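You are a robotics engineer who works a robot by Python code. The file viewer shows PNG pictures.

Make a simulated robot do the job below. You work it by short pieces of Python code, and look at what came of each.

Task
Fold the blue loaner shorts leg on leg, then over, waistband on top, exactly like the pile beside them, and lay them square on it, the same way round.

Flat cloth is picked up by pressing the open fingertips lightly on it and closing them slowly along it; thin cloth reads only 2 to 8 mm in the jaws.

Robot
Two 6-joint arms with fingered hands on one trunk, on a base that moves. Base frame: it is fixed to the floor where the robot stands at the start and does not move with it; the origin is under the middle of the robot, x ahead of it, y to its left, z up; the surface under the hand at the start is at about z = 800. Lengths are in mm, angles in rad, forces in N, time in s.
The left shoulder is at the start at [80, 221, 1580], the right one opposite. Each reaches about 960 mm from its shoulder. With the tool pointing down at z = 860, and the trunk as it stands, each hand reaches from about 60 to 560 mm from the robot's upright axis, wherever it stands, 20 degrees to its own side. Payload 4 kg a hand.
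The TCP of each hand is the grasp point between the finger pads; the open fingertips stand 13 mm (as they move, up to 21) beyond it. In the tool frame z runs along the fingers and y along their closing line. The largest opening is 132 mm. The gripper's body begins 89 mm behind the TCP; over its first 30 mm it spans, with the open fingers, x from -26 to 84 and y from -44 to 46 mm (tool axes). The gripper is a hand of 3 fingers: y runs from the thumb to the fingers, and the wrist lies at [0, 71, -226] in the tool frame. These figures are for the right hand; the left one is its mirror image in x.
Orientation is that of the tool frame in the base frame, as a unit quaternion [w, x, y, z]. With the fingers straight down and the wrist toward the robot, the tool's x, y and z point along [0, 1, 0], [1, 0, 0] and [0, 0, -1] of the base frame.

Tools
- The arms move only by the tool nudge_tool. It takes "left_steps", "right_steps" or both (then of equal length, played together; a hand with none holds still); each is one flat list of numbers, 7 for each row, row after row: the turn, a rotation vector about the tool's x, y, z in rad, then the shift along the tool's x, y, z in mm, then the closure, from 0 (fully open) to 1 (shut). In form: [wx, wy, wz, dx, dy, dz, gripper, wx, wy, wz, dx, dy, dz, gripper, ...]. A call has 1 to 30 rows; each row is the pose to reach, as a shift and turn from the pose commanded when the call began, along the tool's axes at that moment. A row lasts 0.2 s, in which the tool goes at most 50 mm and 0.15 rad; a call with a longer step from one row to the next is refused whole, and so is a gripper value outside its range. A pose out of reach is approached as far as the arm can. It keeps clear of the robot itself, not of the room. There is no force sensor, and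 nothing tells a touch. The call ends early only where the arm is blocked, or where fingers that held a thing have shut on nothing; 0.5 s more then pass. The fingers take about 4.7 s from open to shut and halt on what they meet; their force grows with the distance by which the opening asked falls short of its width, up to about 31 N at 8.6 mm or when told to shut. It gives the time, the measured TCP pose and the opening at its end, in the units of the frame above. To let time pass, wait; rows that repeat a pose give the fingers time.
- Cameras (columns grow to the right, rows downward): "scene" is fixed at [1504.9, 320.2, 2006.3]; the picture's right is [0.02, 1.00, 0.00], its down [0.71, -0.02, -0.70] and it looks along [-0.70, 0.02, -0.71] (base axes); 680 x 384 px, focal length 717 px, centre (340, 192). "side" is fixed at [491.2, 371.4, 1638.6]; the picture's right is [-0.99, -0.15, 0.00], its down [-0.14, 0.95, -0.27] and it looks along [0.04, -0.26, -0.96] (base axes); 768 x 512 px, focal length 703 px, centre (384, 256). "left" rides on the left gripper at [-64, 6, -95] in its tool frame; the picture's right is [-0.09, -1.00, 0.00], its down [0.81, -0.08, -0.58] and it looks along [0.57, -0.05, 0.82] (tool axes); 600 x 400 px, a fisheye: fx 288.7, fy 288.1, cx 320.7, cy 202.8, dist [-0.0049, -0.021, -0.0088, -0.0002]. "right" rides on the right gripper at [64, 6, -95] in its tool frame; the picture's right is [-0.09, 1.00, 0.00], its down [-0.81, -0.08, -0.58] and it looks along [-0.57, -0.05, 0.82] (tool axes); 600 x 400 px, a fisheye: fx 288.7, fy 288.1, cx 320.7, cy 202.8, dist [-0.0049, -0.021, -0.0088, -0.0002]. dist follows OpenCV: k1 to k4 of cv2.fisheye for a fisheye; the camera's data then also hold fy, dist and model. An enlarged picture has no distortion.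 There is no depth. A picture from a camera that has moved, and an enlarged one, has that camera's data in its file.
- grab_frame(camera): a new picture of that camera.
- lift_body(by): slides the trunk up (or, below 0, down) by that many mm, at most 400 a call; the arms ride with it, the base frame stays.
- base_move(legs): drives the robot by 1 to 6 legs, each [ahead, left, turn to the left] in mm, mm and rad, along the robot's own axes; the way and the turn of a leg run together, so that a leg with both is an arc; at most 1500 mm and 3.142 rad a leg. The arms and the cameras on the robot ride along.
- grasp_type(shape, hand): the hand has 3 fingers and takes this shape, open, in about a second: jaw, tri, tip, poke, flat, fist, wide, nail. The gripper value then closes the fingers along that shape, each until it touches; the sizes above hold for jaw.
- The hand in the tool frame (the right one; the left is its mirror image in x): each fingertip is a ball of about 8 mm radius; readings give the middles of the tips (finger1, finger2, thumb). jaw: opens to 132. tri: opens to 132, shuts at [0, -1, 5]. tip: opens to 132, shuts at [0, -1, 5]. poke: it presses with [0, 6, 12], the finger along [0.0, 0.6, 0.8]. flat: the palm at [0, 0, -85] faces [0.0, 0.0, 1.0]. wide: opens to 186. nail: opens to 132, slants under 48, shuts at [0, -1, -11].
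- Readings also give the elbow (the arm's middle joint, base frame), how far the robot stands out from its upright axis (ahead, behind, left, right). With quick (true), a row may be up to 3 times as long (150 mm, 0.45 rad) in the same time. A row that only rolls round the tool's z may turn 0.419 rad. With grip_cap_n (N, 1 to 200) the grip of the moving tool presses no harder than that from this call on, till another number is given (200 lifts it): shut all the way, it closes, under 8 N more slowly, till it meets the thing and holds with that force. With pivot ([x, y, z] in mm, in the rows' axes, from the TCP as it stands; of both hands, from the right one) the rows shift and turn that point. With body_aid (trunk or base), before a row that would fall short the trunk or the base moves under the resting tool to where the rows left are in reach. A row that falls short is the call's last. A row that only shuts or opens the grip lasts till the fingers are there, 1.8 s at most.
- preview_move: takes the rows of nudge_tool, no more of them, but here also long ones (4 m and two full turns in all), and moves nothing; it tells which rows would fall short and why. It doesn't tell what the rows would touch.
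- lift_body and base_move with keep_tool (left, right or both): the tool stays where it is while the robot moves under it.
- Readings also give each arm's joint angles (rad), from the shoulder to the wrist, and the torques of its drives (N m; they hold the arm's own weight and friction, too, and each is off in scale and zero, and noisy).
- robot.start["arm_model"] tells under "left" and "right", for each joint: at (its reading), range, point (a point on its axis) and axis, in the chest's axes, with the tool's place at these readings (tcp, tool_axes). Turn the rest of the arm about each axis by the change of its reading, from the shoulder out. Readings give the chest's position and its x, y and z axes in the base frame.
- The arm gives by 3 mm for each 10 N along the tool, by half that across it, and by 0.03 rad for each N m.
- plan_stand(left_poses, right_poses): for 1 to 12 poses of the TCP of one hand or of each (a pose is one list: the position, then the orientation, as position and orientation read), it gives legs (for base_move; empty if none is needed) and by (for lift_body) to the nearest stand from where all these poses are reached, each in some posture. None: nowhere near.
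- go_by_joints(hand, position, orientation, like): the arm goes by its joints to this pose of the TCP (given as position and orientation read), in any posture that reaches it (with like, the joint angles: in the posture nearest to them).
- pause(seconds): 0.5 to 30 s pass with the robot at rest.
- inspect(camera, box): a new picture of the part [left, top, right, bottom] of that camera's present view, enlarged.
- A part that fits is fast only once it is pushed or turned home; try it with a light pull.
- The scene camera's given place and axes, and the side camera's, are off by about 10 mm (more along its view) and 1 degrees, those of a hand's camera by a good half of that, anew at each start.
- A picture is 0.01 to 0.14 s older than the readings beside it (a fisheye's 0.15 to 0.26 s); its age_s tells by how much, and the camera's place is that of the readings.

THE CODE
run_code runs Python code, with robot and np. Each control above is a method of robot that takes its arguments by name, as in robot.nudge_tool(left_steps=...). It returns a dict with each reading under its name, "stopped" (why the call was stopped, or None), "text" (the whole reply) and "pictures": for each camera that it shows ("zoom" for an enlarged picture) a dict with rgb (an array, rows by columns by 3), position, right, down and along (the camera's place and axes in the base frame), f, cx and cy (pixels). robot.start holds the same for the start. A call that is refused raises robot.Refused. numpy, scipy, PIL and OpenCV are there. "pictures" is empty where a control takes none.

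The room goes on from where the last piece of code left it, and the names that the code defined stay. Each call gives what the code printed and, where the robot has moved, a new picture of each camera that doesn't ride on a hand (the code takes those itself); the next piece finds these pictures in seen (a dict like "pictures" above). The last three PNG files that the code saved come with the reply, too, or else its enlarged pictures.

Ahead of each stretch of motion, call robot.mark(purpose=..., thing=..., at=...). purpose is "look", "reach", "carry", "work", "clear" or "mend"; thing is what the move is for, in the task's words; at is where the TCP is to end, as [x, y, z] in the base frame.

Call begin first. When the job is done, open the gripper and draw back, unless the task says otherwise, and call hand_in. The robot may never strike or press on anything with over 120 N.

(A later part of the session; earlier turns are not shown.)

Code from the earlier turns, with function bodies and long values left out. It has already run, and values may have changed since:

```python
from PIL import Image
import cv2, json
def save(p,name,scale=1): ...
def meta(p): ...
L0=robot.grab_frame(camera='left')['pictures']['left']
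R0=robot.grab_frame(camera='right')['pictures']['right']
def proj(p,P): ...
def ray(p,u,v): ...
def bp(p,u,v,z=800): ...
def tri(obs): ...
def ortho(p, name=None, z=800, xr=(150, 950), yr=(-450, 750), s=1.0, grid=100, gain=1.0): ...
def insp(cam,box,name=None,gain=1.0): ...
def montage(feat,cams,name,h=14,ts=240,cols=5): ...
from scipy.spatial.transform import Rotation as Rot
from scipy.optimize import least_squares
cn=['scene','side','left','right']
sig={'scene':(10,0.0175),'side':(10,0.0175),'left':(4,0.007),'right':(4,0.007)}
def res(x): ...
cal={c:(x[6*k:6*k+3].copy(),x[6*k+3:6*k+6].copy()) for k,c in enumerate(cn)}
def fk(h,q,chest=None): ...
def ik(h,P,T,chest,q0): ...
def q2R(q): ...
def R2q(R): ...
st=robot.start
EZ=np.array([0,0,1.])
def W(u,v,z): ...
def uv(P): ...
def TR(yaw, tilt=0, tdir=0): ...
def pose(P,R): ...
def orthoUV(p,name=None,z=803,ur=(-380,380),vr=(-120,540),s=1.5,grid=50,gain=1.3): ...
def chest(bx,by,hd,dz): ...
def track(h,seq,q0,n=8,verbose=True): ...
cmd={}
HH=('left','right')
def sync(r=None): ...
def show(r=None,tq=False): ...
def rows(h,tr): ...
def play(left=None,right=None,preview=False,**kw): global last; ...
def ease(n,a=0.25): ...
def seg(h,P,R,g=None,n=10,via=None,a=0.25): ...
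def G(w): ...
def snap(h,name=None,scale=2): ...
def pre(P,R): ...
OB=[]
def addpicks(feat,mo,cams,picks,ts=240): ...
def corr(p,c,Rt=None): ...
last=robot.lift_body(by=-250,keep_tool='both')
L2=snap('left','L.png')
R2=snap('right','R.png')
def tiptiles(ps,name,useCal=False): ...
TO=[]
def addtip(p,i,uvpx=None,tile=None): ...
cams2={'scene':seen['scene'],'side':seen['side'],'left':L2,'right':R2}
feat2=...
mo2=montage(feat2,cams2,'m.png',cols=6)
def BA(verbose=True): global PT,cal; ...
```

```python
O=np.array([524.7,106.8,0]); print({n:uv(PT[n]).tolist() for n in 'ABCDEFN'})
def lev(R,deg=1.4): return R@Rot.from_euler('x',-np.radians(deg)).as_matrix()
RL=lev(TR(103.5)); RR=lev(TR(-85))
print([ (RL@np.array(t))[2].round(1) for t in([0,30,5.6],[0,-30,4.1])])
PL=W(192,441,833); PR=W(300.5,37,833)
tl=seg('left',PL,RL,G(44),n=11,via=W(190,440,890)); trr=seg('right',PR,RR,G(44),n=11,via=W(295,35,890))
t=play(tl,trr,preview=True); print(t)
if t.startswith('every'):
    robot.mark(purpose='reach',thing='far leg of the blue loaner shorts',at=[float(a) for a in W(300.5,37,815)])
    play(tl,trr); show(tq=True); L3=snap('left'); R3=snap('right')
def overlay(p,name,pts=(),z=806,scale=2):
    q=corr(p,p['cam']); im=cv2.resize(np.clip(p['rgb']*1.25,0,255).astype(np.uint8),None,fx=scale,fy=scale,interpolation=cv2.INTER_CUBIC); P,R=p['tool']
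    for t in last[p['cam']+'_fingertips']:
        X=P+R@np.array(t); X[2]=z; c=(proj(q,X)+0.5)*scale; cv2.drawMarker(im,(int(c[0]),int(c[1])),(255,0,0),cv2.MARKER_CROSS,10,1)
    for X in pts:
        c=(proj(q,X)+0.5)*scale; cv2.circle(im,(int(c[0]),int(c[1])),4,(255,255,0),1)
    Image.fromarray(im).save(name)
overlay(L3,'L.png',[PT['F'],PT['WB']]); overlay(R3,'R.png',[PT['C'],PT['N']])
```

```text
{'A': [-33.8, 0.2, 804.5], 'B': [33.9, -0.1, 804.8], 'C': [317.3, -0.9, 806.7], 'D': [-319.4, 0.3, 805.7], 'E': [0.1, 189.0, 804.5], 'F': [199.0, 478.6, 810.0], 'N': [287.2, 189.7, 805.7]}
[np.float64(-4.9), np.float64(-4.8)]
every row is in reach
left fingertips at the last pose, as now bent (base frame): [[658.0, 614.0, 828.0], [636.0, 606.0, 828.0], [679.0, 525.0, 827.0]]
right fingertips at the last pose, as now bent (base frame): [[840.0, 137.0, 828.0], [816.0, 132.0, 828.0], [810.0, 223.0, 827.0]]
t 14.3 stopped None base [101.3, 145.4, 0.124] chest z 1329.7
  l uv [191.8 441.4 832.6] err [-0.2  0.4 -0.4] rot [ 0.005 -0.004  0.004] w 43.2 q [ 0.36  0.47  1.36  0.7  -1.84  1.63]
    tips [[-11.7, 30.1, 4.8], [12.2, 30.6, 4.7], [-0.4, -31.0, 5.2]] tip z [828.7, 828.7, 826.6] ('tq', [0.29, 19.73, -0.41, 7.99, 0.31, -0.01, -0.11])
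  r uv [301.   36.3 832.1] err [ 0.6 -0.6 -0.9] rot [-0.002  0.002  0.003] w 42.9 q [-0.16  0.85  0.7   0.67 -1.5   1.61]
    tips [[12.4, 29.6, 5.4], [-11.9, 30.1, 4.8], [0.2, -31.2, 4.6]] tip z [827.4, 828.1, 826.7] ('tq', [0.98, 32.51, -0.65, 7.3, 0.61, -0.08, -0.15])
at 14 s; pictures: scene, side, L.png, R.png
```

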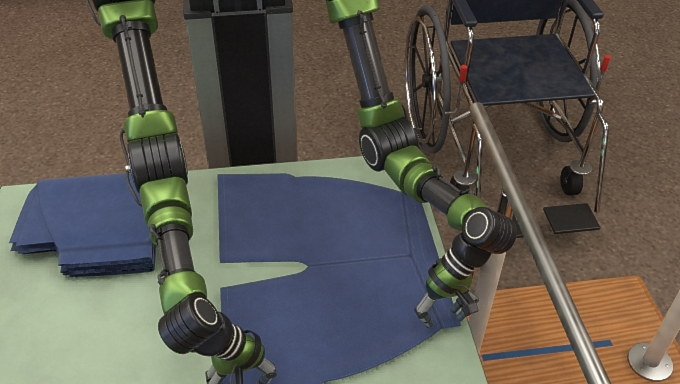

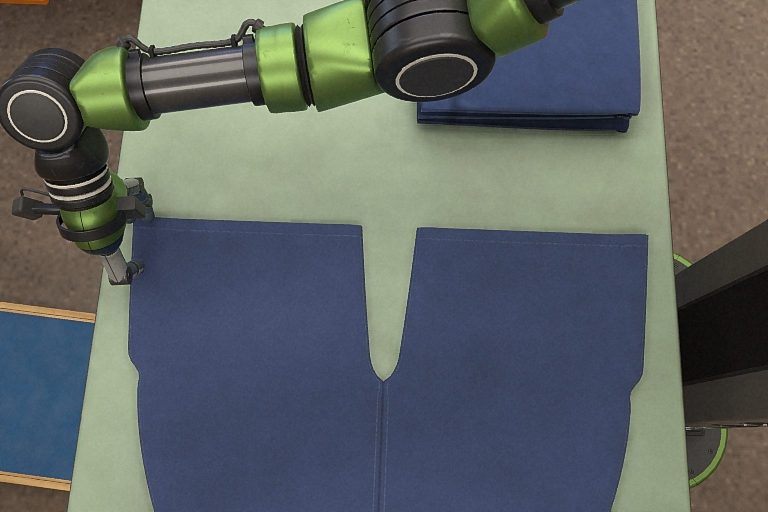

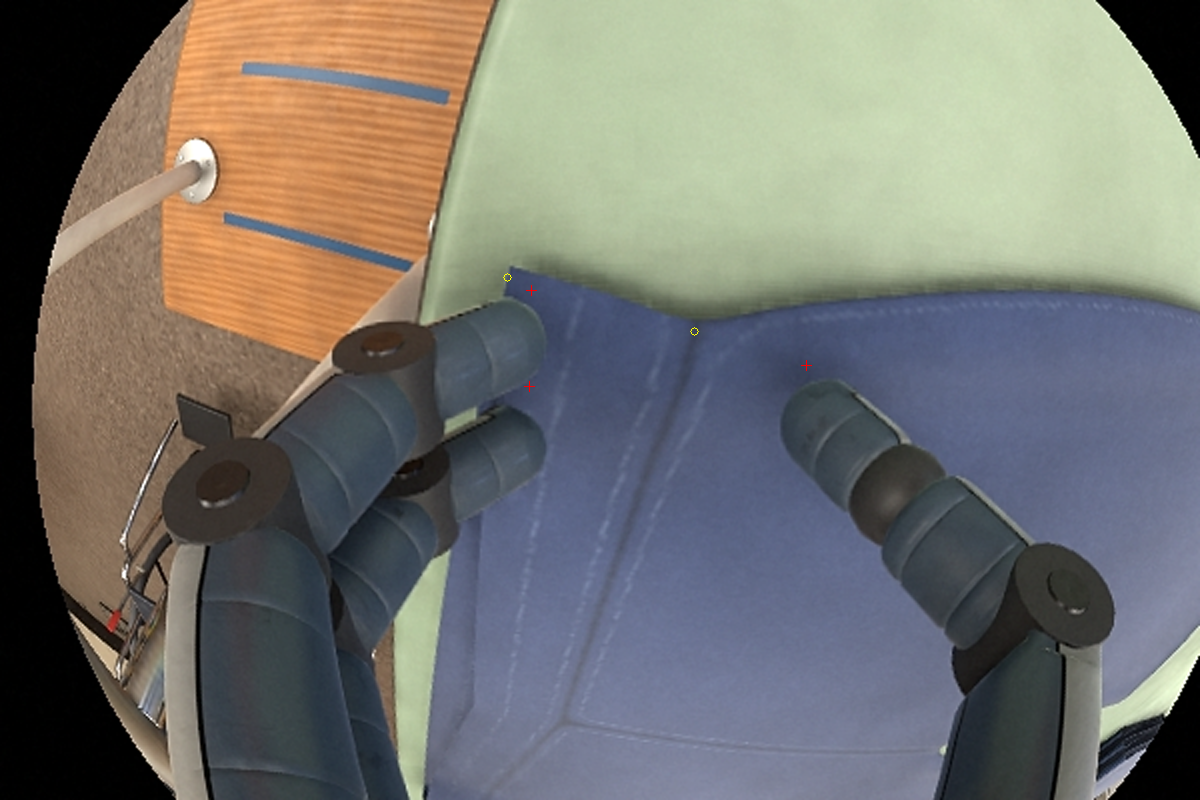

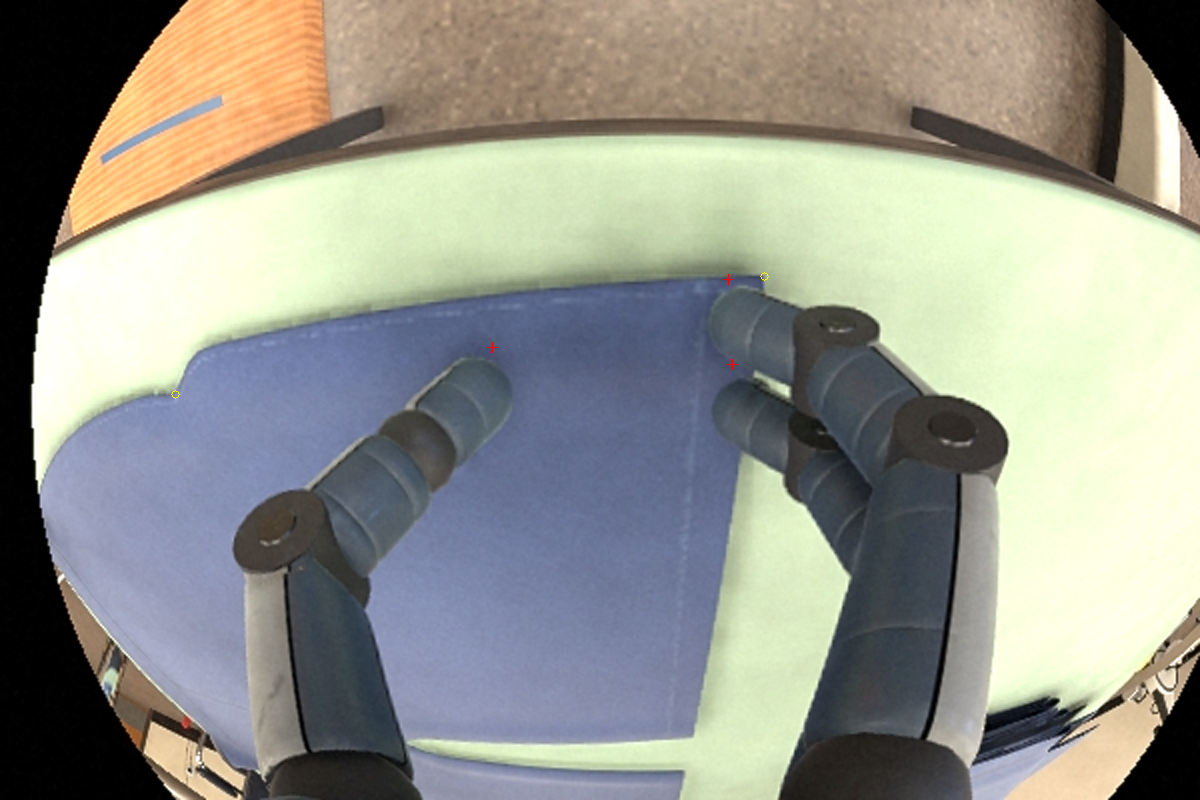

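```python
q=corr(R3,'right'); print('feet',uv(bp(q,383/2,118/2,25)),uv(bp(q,912/2,118/2,25)))
RL=lev(TR(103.5),0.3); RR=lev(TR(-85),0.3)
tl=seg('left',W(193,441,815),RL,n=5); trr=seg('right',W(299.5,37,815),RR,n=5)
play(tl,trr); show(tq=True); L4=snap('left','L.png'); R4=snap('right','R.png')
```

```text
feet [296.7 423.8  25. ] [ 295.  -437.8   25. ]
t 15.9 stopped None base [101.4, 145.4, 0.124] chest z 1329.8
  l uv [192.6 441.4 816.4] err [-0.4  0.4  1.4] rot [0.006 0.004 0.004] w 44.2 q [ 0.37  0.47  1.3   0.7  -1.81  1.6 ]
    tips [[-11.7, 30.1, 4.8], [12.2, 30.6, 4.7], [0.2, -30.4, 3.9]] tip z [812.0, 812.1, 812.1] ('tq', [-0.63, 18.36, -0.44, 6.51, 0.21, -0.22, -0.01])
  r uv [300.6  36.4 816.2] err [ 1.2 -0.5  1.2] rot [-0.003  0.     0.004] w 43.2 q [-0.15  0.87  0.61  0.7  -1.45  1.56]
    tips [[12.4, 29.6, 5.4], [-11.9, 30.1, 4.8], [0.2, -31.2, 4.6]] tip z [811.0, 811.6, 811.4] ('tq', [0.02, 28.21, -0.34, 5.08, 0.3, 0.05, -0.18])
at 16 s; pictures: scene, side, L.png, R.png
```

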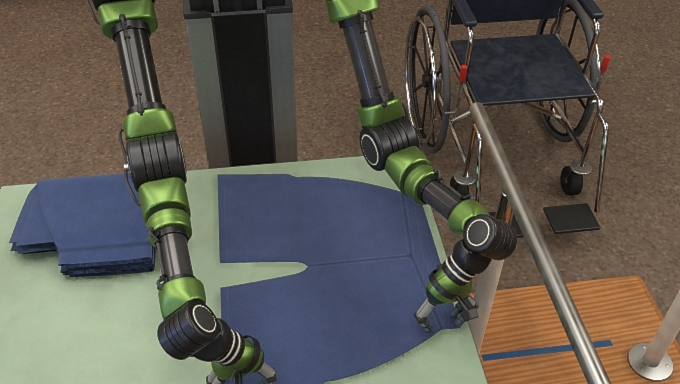

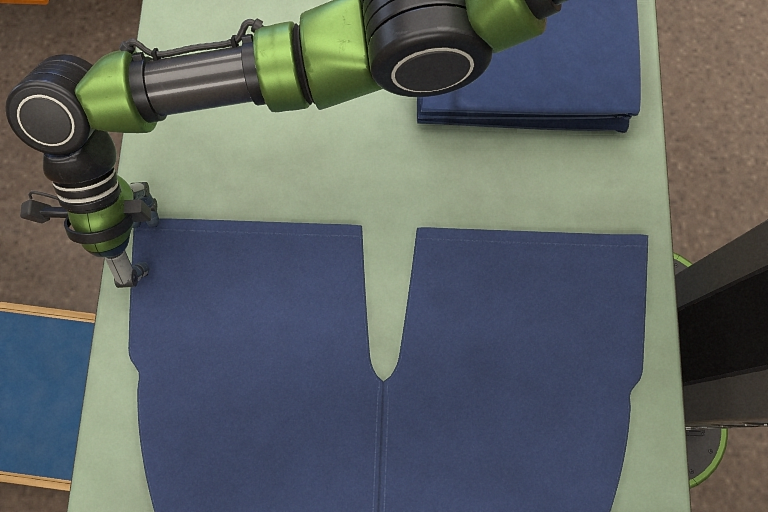

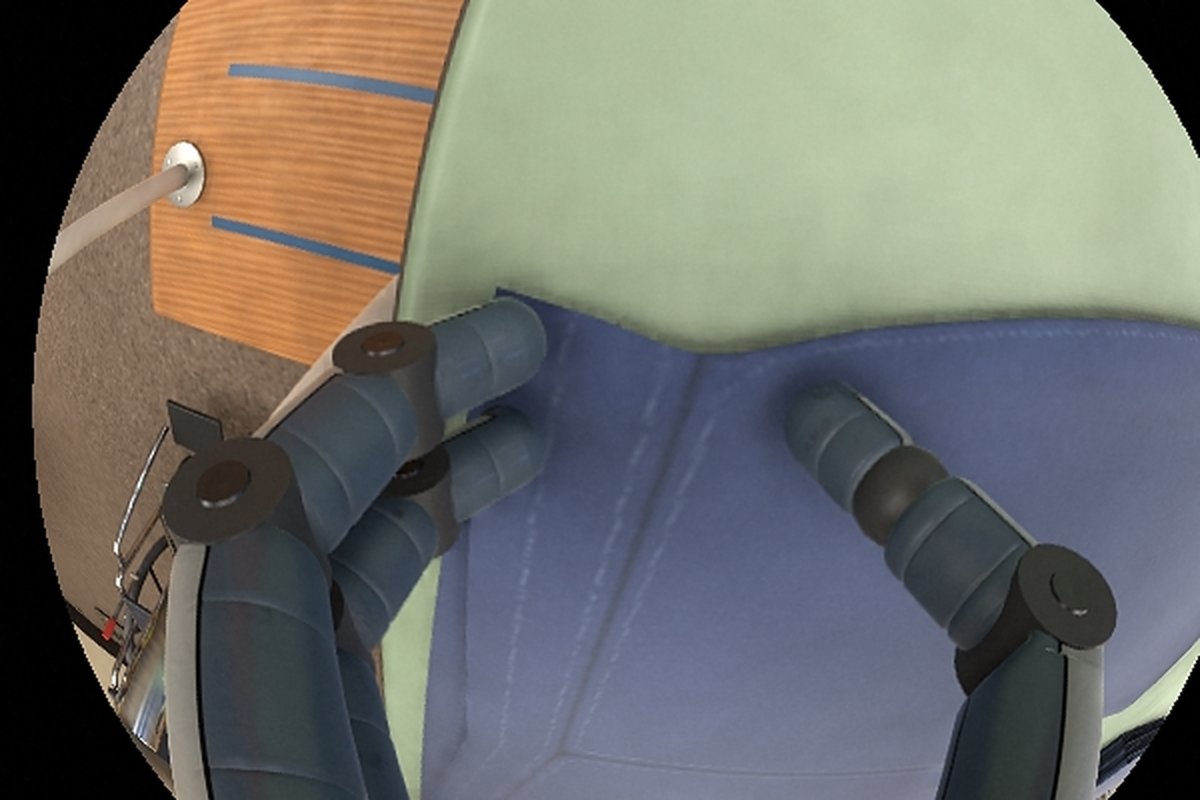

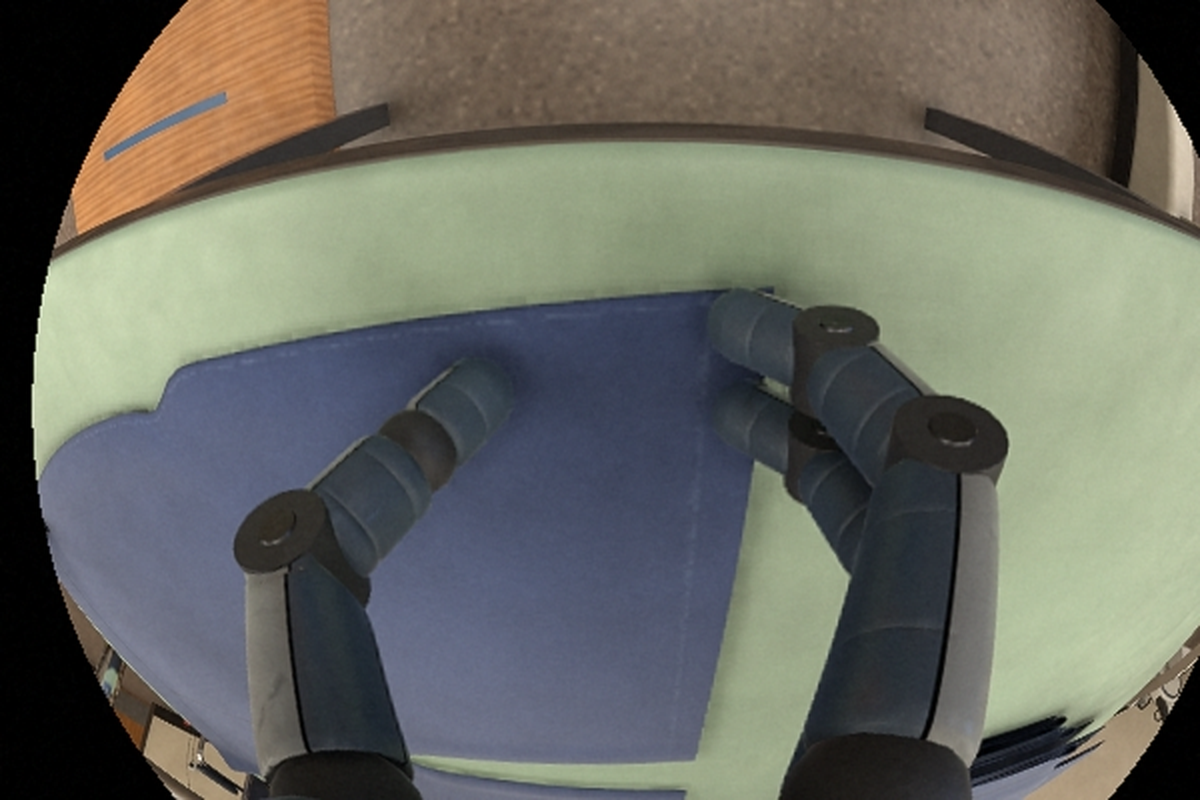

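```python
def pinch(h,w0,dz=-1.3,fixed=-1,wend=6):
    # fixed=-1: thumb stays, +1: fingers stay, 0: both close in
    P0,R=cmd[h]; y=R[:,1].copy(); y[2]=0; y/=np.linalg.norm(y); out=[]
    n=int((w0-13)//3.8); ws=list(np.linspace(w0,13,n+1)[1:])
    out.append((P0+dz*EZ,R,G(w0)))
    for w in ws: out.append((P0+dz*EZ+fixed*y*(w0-w)/2,R,G(w)))
    out.append((P0+dz*EZ+fixed*y*(w0-(13+wend)/2)/2,R,1.0))
    out.append((P0+dz*EZ+fixed*y*(w0-wend)/2,R,1.0))
    out.append((P0+dz*EZ+fixed*y*(w0-wend)/2,R,1.0))
    return out
robot.mark(purpose='work',thing='far leg of the blue loaner shorts',at=[float(a) for a in W(298,56,815)])
play(pinch('left',44),pinch('right',44)); show(tq=True); snap('left','L.png'); snap('right','R.png');
```

```text
t 19.0 stopped None base [101.3, 145.4, 0.124] chest z 1329.7
  l uv [197.4 422.8 813.6] err [-0.1  0.3 -0.1] rot [-0.003 -0.001  0.004] w 5.0 q [ 0.34  0.46  1.31  0.71 -1.78  1.62]
    tips [[-11.8, 1.3, 1.3], [12.2, 4.4, 2.3], [-0.1, 0.3, -1.9]] tip z [812.3, 811.3, 815.5] ('tq', [-0.27, 20.13, -0.14, 7.82, 0.49, -0.03, -0.13])
  r uv [298.6  55.  813.3] err [ 0.9 -0.8 -0.4] rot [-0.005  0.     0.004] w 11.6 q [-0.18  0.88  0.58  0.7  -1.42  1.57]
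    tips [[12.4, 7.0, 1.8], [-12.0, 7.2, 1.3], [0.0, -4.8, -0.2]] tip z [811.6, 812.1, 813.5] ('tq', [0.38, 29.63, 0.29, 5.58, 0.44, -0.11, -0.1])
at 19 s; pictures: scene, side, L.png, R.png
```

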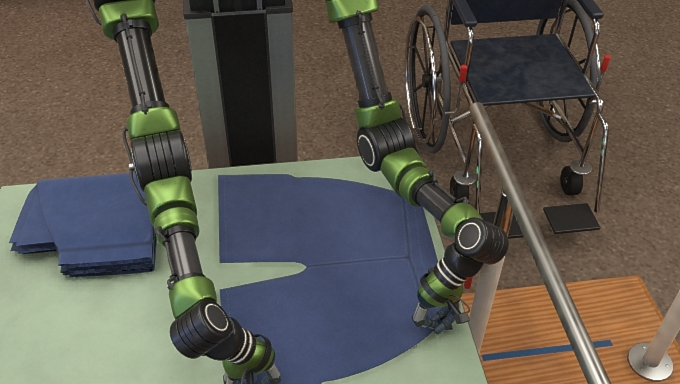

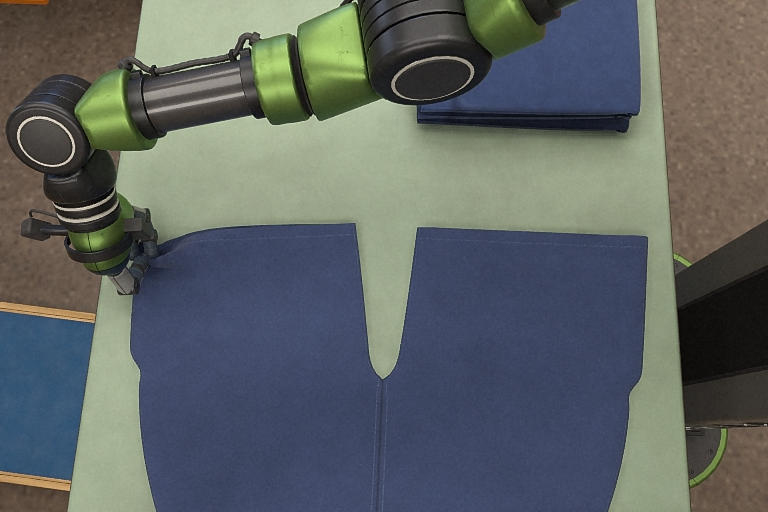

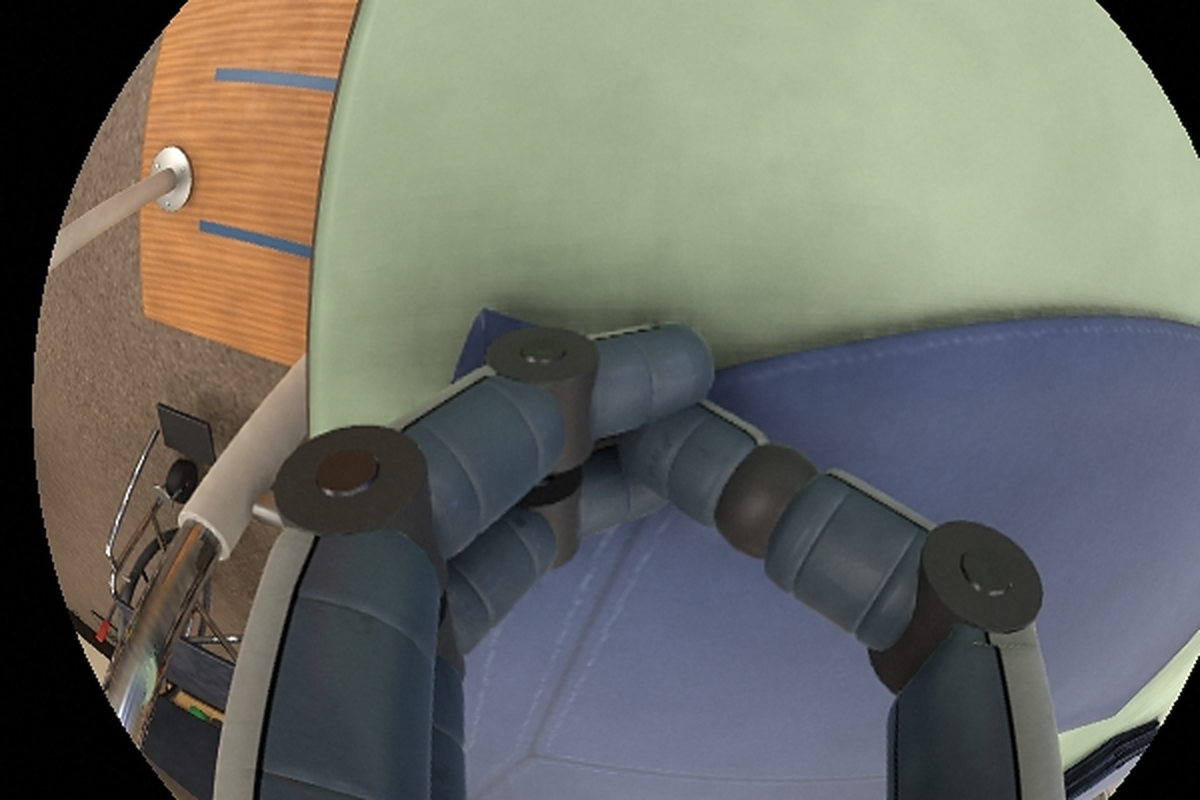

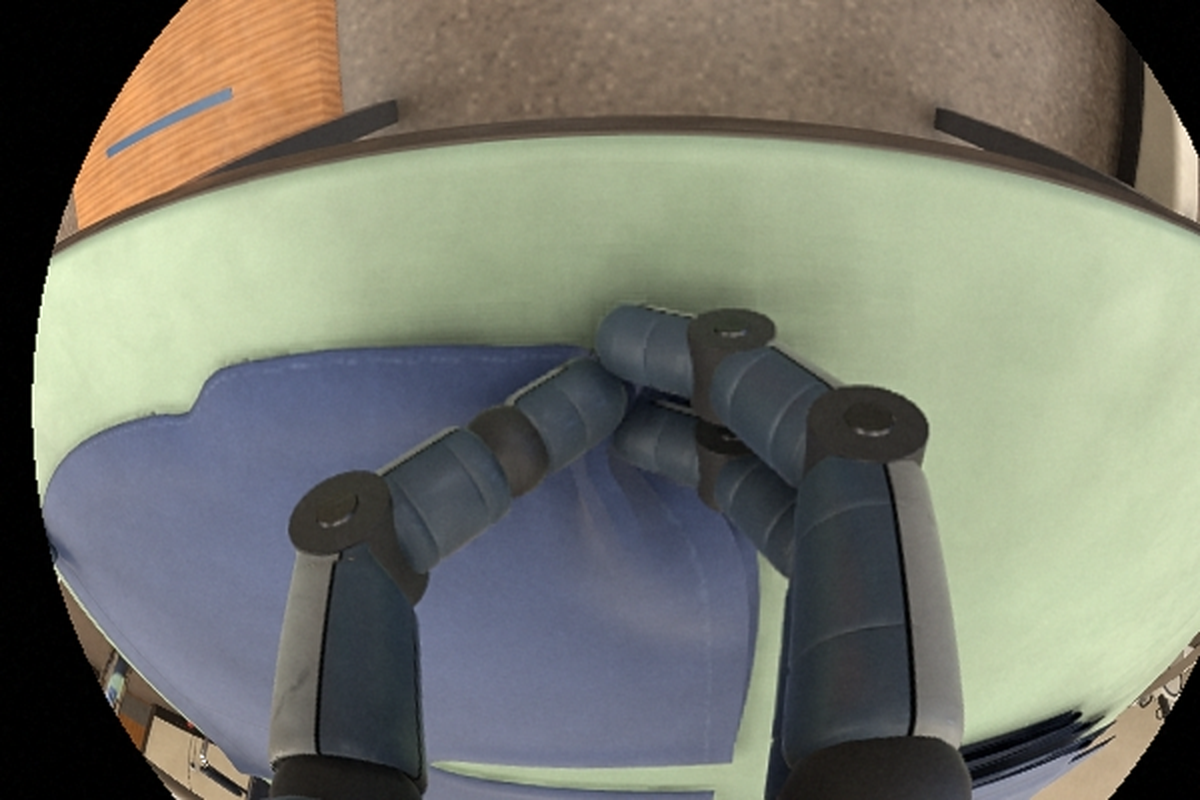

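```python
insp('scene',[390,270,490,350],'a.png',1.5); insp('left',[220,120,420,300],'b.png',1.5); insp('right',[230,130,400,290],'c.png',1.5);
```

```text
at 19 s; pictures: a.png, b.png, c.png
```

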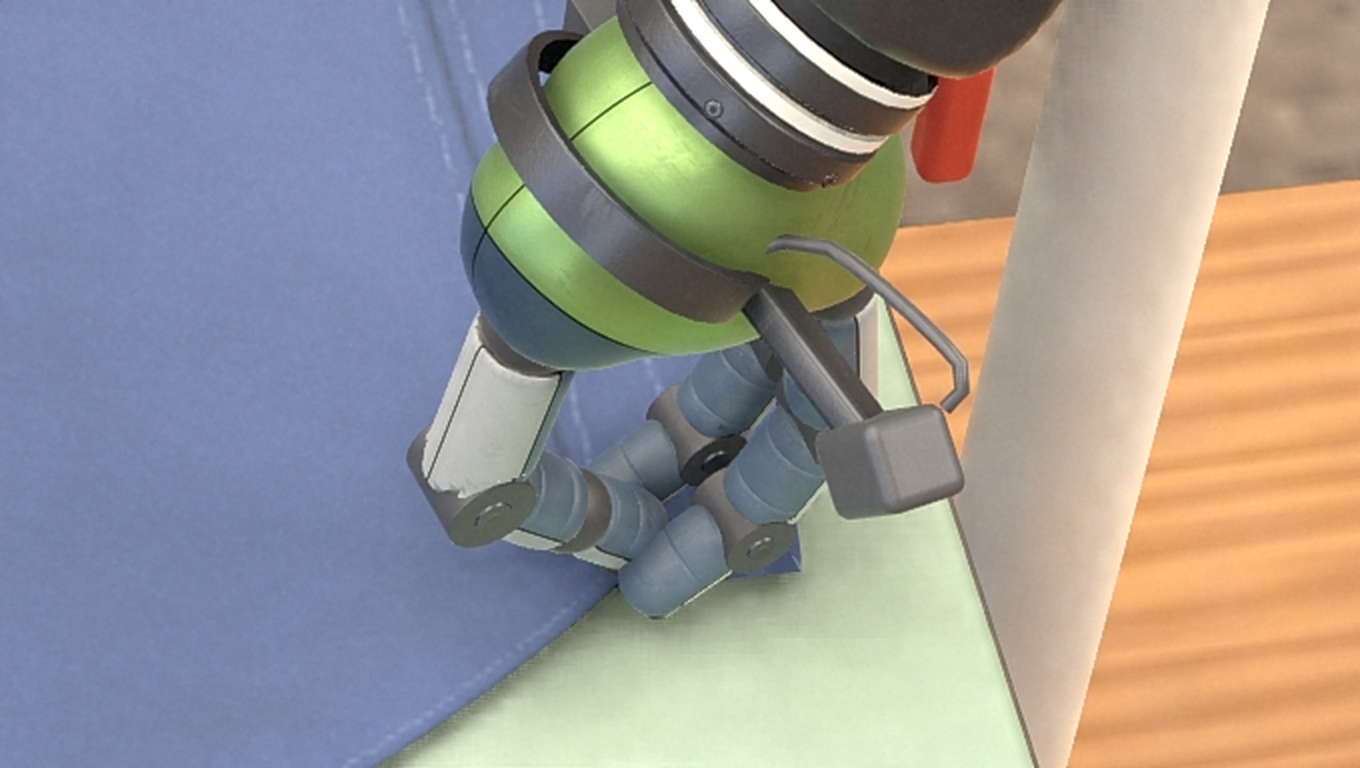

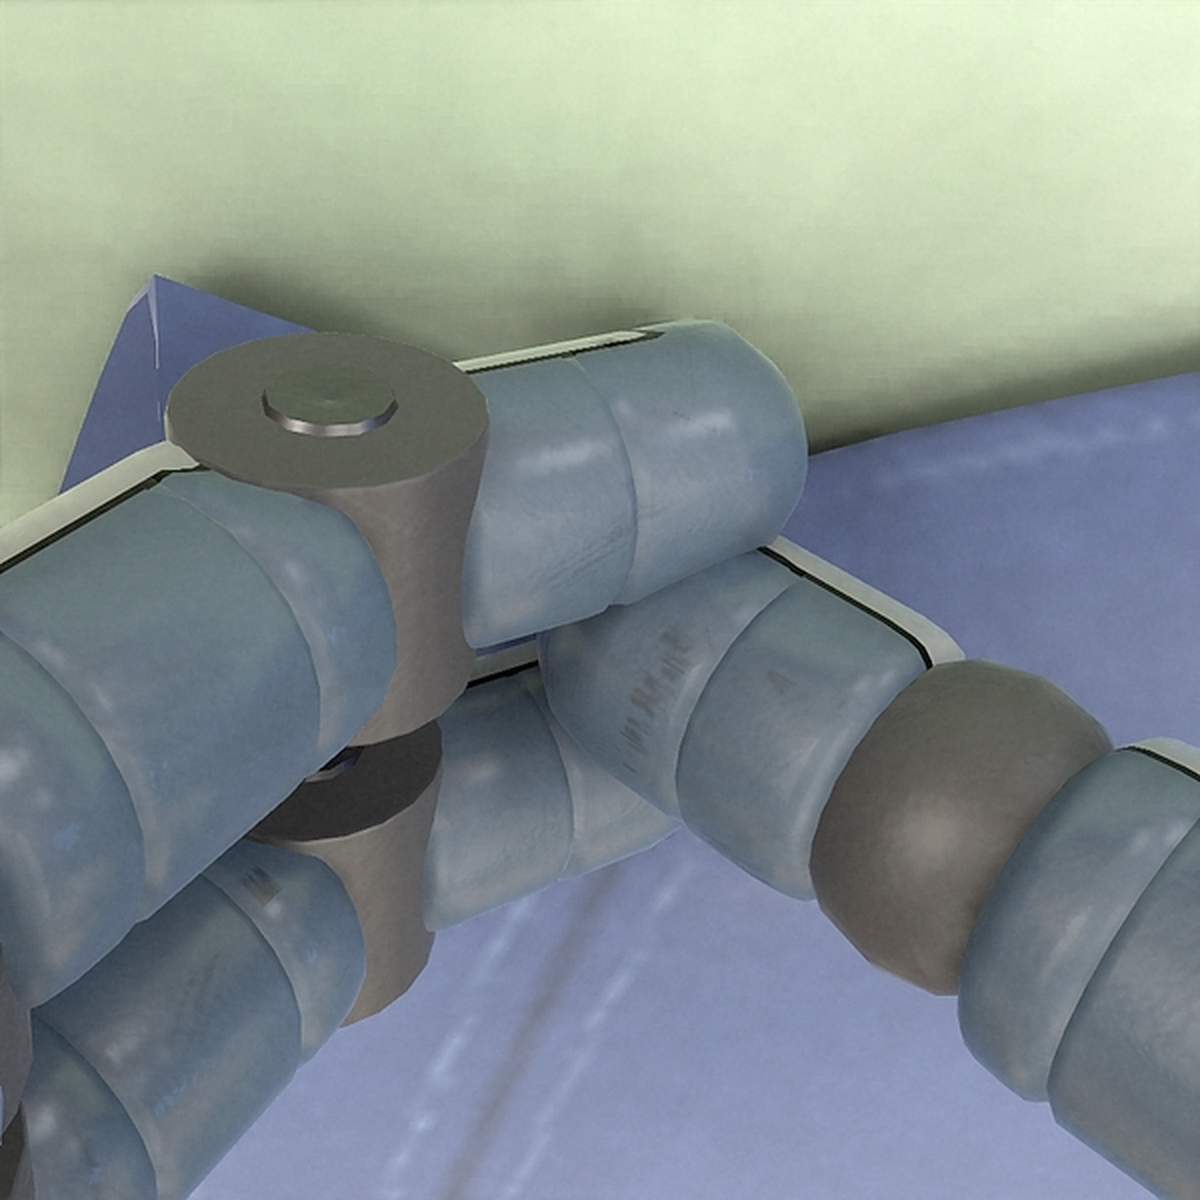

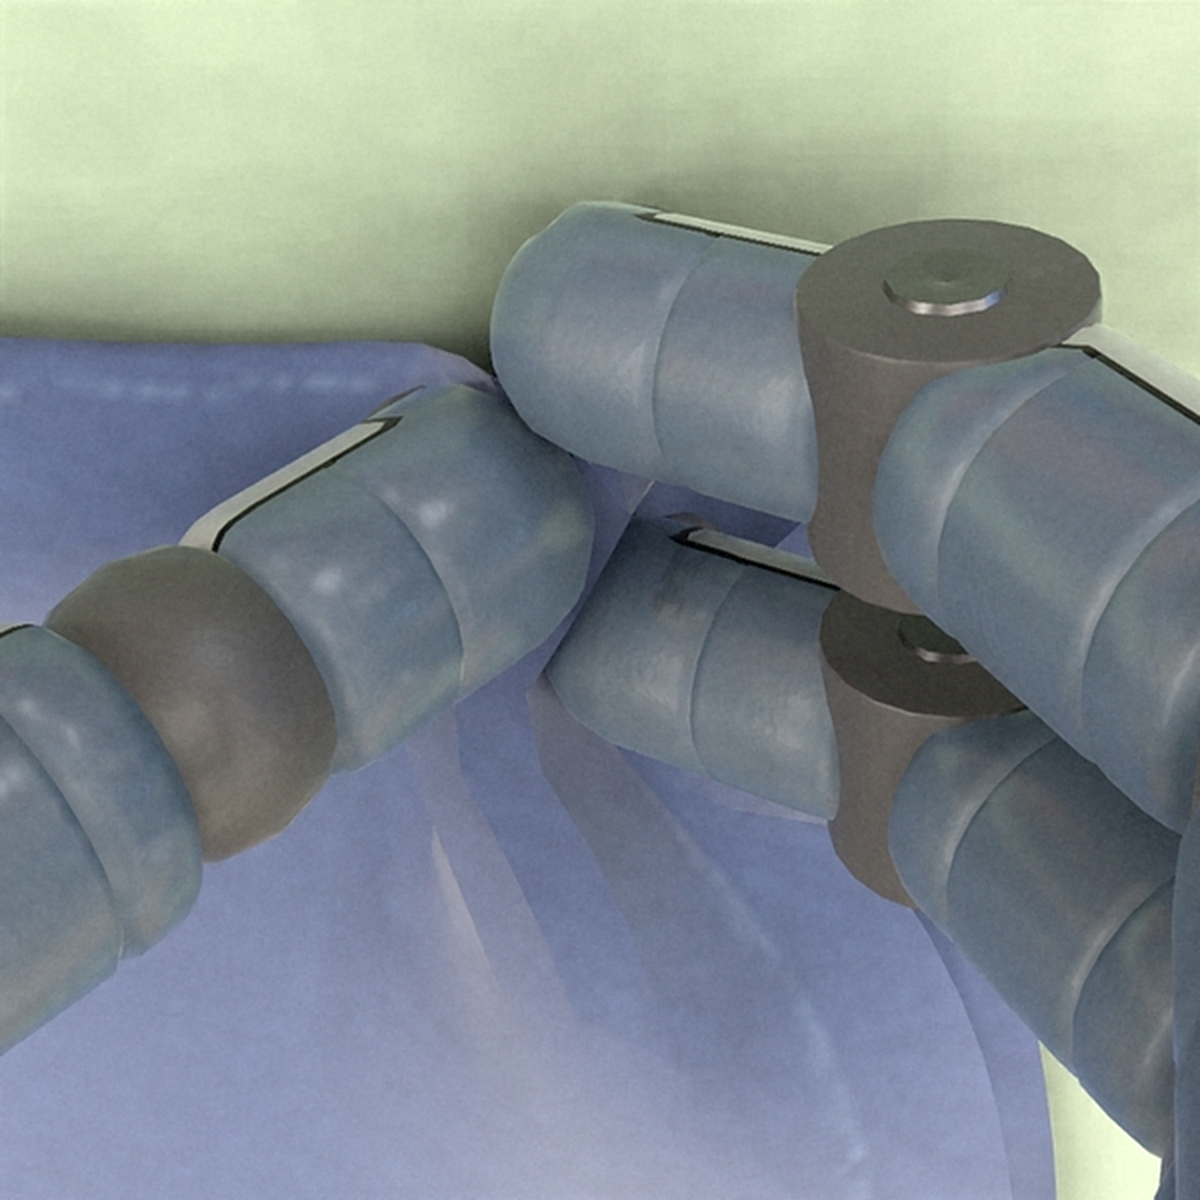

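```python
robot.mark(purpose='mend',thing='waistband corner of the blue loaner shorts',at=[float(a) for a in W(190,420,815)])
RL=lev(TR(108),1.2)
P0,R0_=cmd['left']
tl=[(P0+6*EZ,R0_,1.0)]; cm=dict(cmd); cmd['left']=(P0+6*EZ,R0_)
t2=seg('left',W(190,420,830),RL,G(66),n=9,via=W(196,422,832)); cmd.update(cm)
tl+=[(p,r,G(66)) for p,r,g in t2]+[(t2[-1][0],RL,G(66))]
play(left=tl); show(); L5=snap('left'); overlay(L5,'L.png')
orthoUV(corr(L5,'left'),'o1.png',z=807,ur=(100,300),vr=(300,520),s=4,grid=20);
```

```text
t 21.4 stopped None base [101.3, 145.4, 0.124] chest z 1329.7
  l uv [189.7 420.3 829.7] err [-0.3  0.3 -0.3] rot [-0.002 -0.003  0.   ] w 65.7 q [ 0.33  0.43  1.41  0.7  -1.79  1.72]
    tips [[-11.5, 40.6, 5.9], [12.3, 41.0, 5.3], [0.4, -42.2, 3.6]] tip z [824.6, 825.1, 825.3] 
  r uv [298.7  55.  813.3] err [ 1.  -0.8 -0.4] rot [-0.005  0.002  0.004] w 11.6 q [-0.18  0.88  0.58  0.7  -1.42  1.57]
    tips [[12.4, 7.0, 1.8], [-12.0, 7.2, 1.3], [0.0, -4.8, -0.2]] tip z [811.5, 812.1, 813.5]
at 21 s; pictures: scene, side, L.png, o1.png
```

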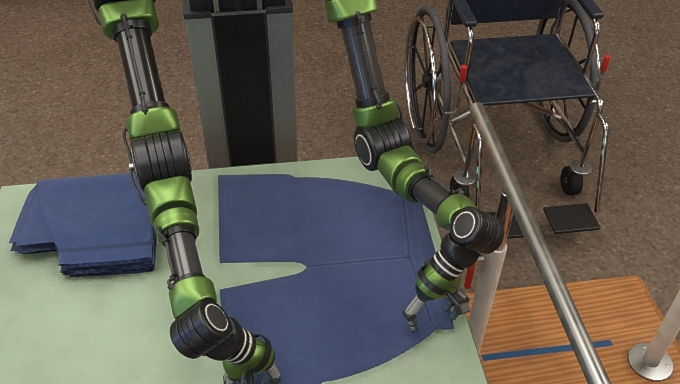

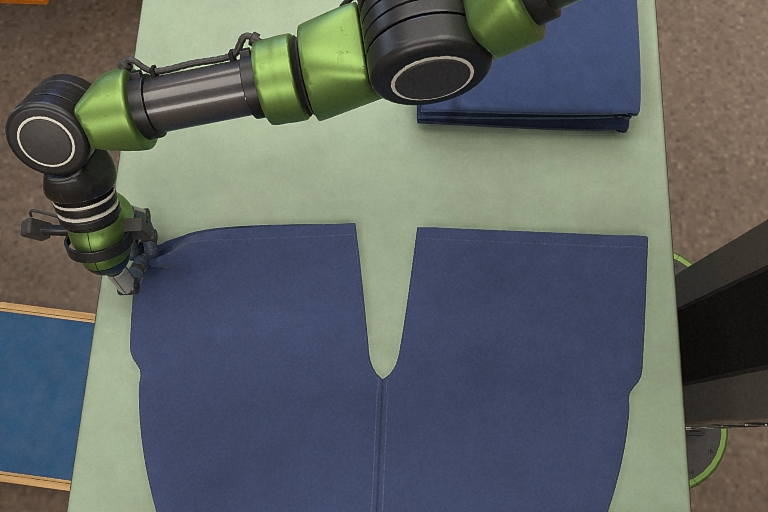

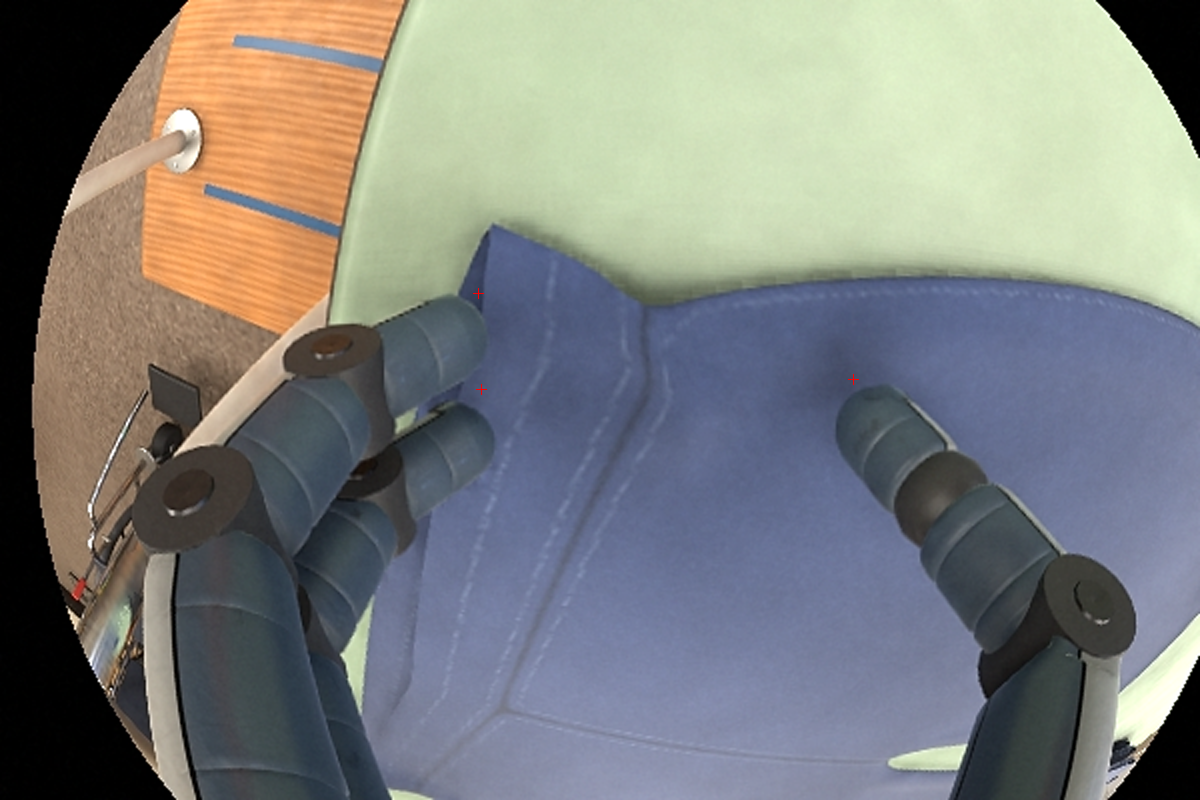

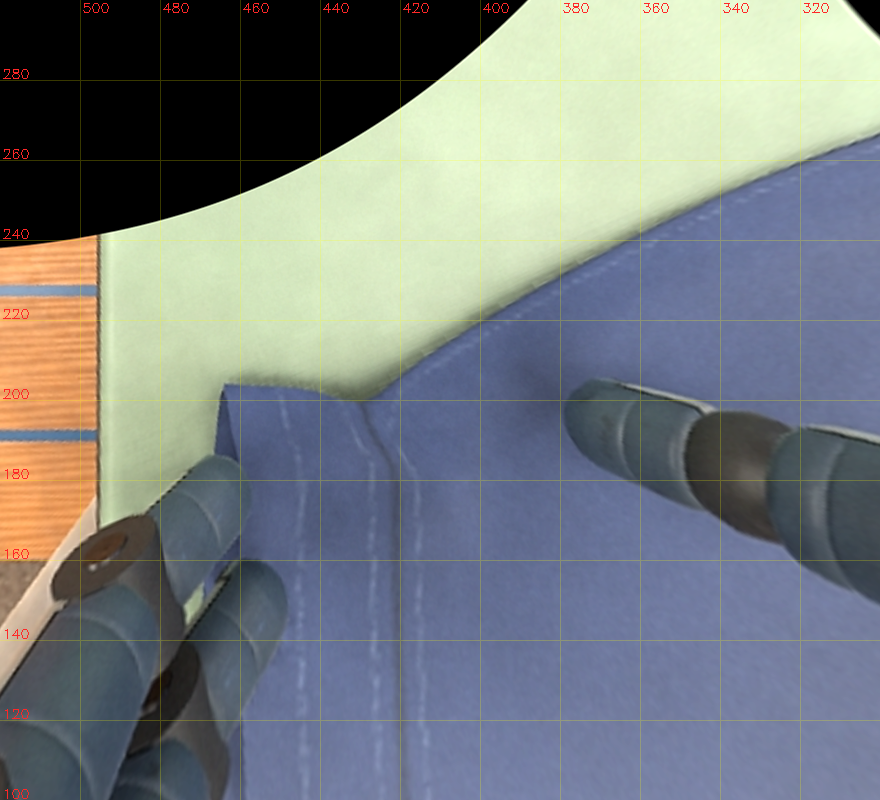

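```python
RL=lev(TR(112),1.5)
play(left=seg('left',W(197,411,812.5),RL,n=5)); show(tq=True)
def pinch(h,w0,dz=-1.5,fixed=-1,wend=2,step=3.8):
    P0,R=cmd[h]; y=R[:,1].copy(); y[2]=0; y/=np.linalg.norm(y); out=[]
    n=int((w0-13)//step); ws=list(np.linspace(w0,13,n+1)[1:])
    for w in ws: out.append((P0+dz*EZ*(w0-w)/(w0-wend)+fixed*y*(w0-w)/2,R,G(w)))
    for w in ((13+wend)/2,wend,wend): out.append((P0+dz*EZ*(w0-w)/(w0-wend)+fixed*y*(w0-w)/2,R,1.0))
    return out
play(left=pinch('left',66,fixed=-0.6)); show(tq=True); snap('left','L.png'); insp('left',[220,120,420,300],'b.png',1.5); insp('scene',[370,260,490,360],'a.png',1.5);
```

```text
t 22.9 stopped None base [101.3, 145.4, 0.125] chest z 1329.8
  l uv [196.7 411.6 816.1] err [-0.4  0.6  3.6] rot [-0.007 -0.004 -0.003] w 65.3 q [ 0.31  0.43  1.37  0.68 -1.7   1.77]
    tips [[-11.5, 40.6, 5.9], [12.3, 42.6, 4.6], [-0.3, -41.3, 3.4]] tip z [811.0, 812.3, 811.9] ('tq', [-1.53, 16.0, -0.12, 5.16, 0.16, 0.56, -0.18])
  r uv [298.   55.1 813.4] err [ 0.3 -0.8 -0.3] rot [-0.003  0.     0.004] w 11.6 q [-0.18  0.88  0.57  0.7  -1.42  1.57]
    tips [[12.4, 7.0, 1.8], [-12.0, 7.2, 1.3], [0.0, -4.8, -0.2]] tip z [811.6, 812.2, 813.6] ('tq', [-0.13, 30.18, -0.47, 5.6, 0.49, -0.12, -0.12])
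t 26.3 stopped None base [101.3, 145.4, 0.124] chest z 1329.7
  l uv [203.9 394.3 813.9] err [-0.4  1.1  2.9] rot [-0.001 -0.003 -0.002] w 13.9 q [ 0.27  0.43  1.36  0.67 -1.67  1.79]
    tips [[-12.0, 11.0, 3.2], [12.2, 10.1, 2.6], [0.2, -5.9, -0.7]] tip z [811.0, 811.5, 814.5] ('tq', [-2.7, 15.79, 0.23, 4.92, 0.59, 0.18, -0.07])
  r uv [298.4  55.2 813.4] err [ 0.7 -0.7 -0.3] rot [-0.003  0.     0.004] w 11.2 q [-0.18  0.88  0.57  0.7  -1.42  1.56]
    tips [[12.4, 7.0, 1.8], [-12.0, 7.2, 1.3], [0.0, -4.8, -0.2]] tip z [811.6, 812.2, 813.6] ('tq', [0.81, 29.43, -0.35, 5.65, 0.41, -0.13, -0.19])
at 26 s; pictures: scene, side, L.png, b.png, a.png
```

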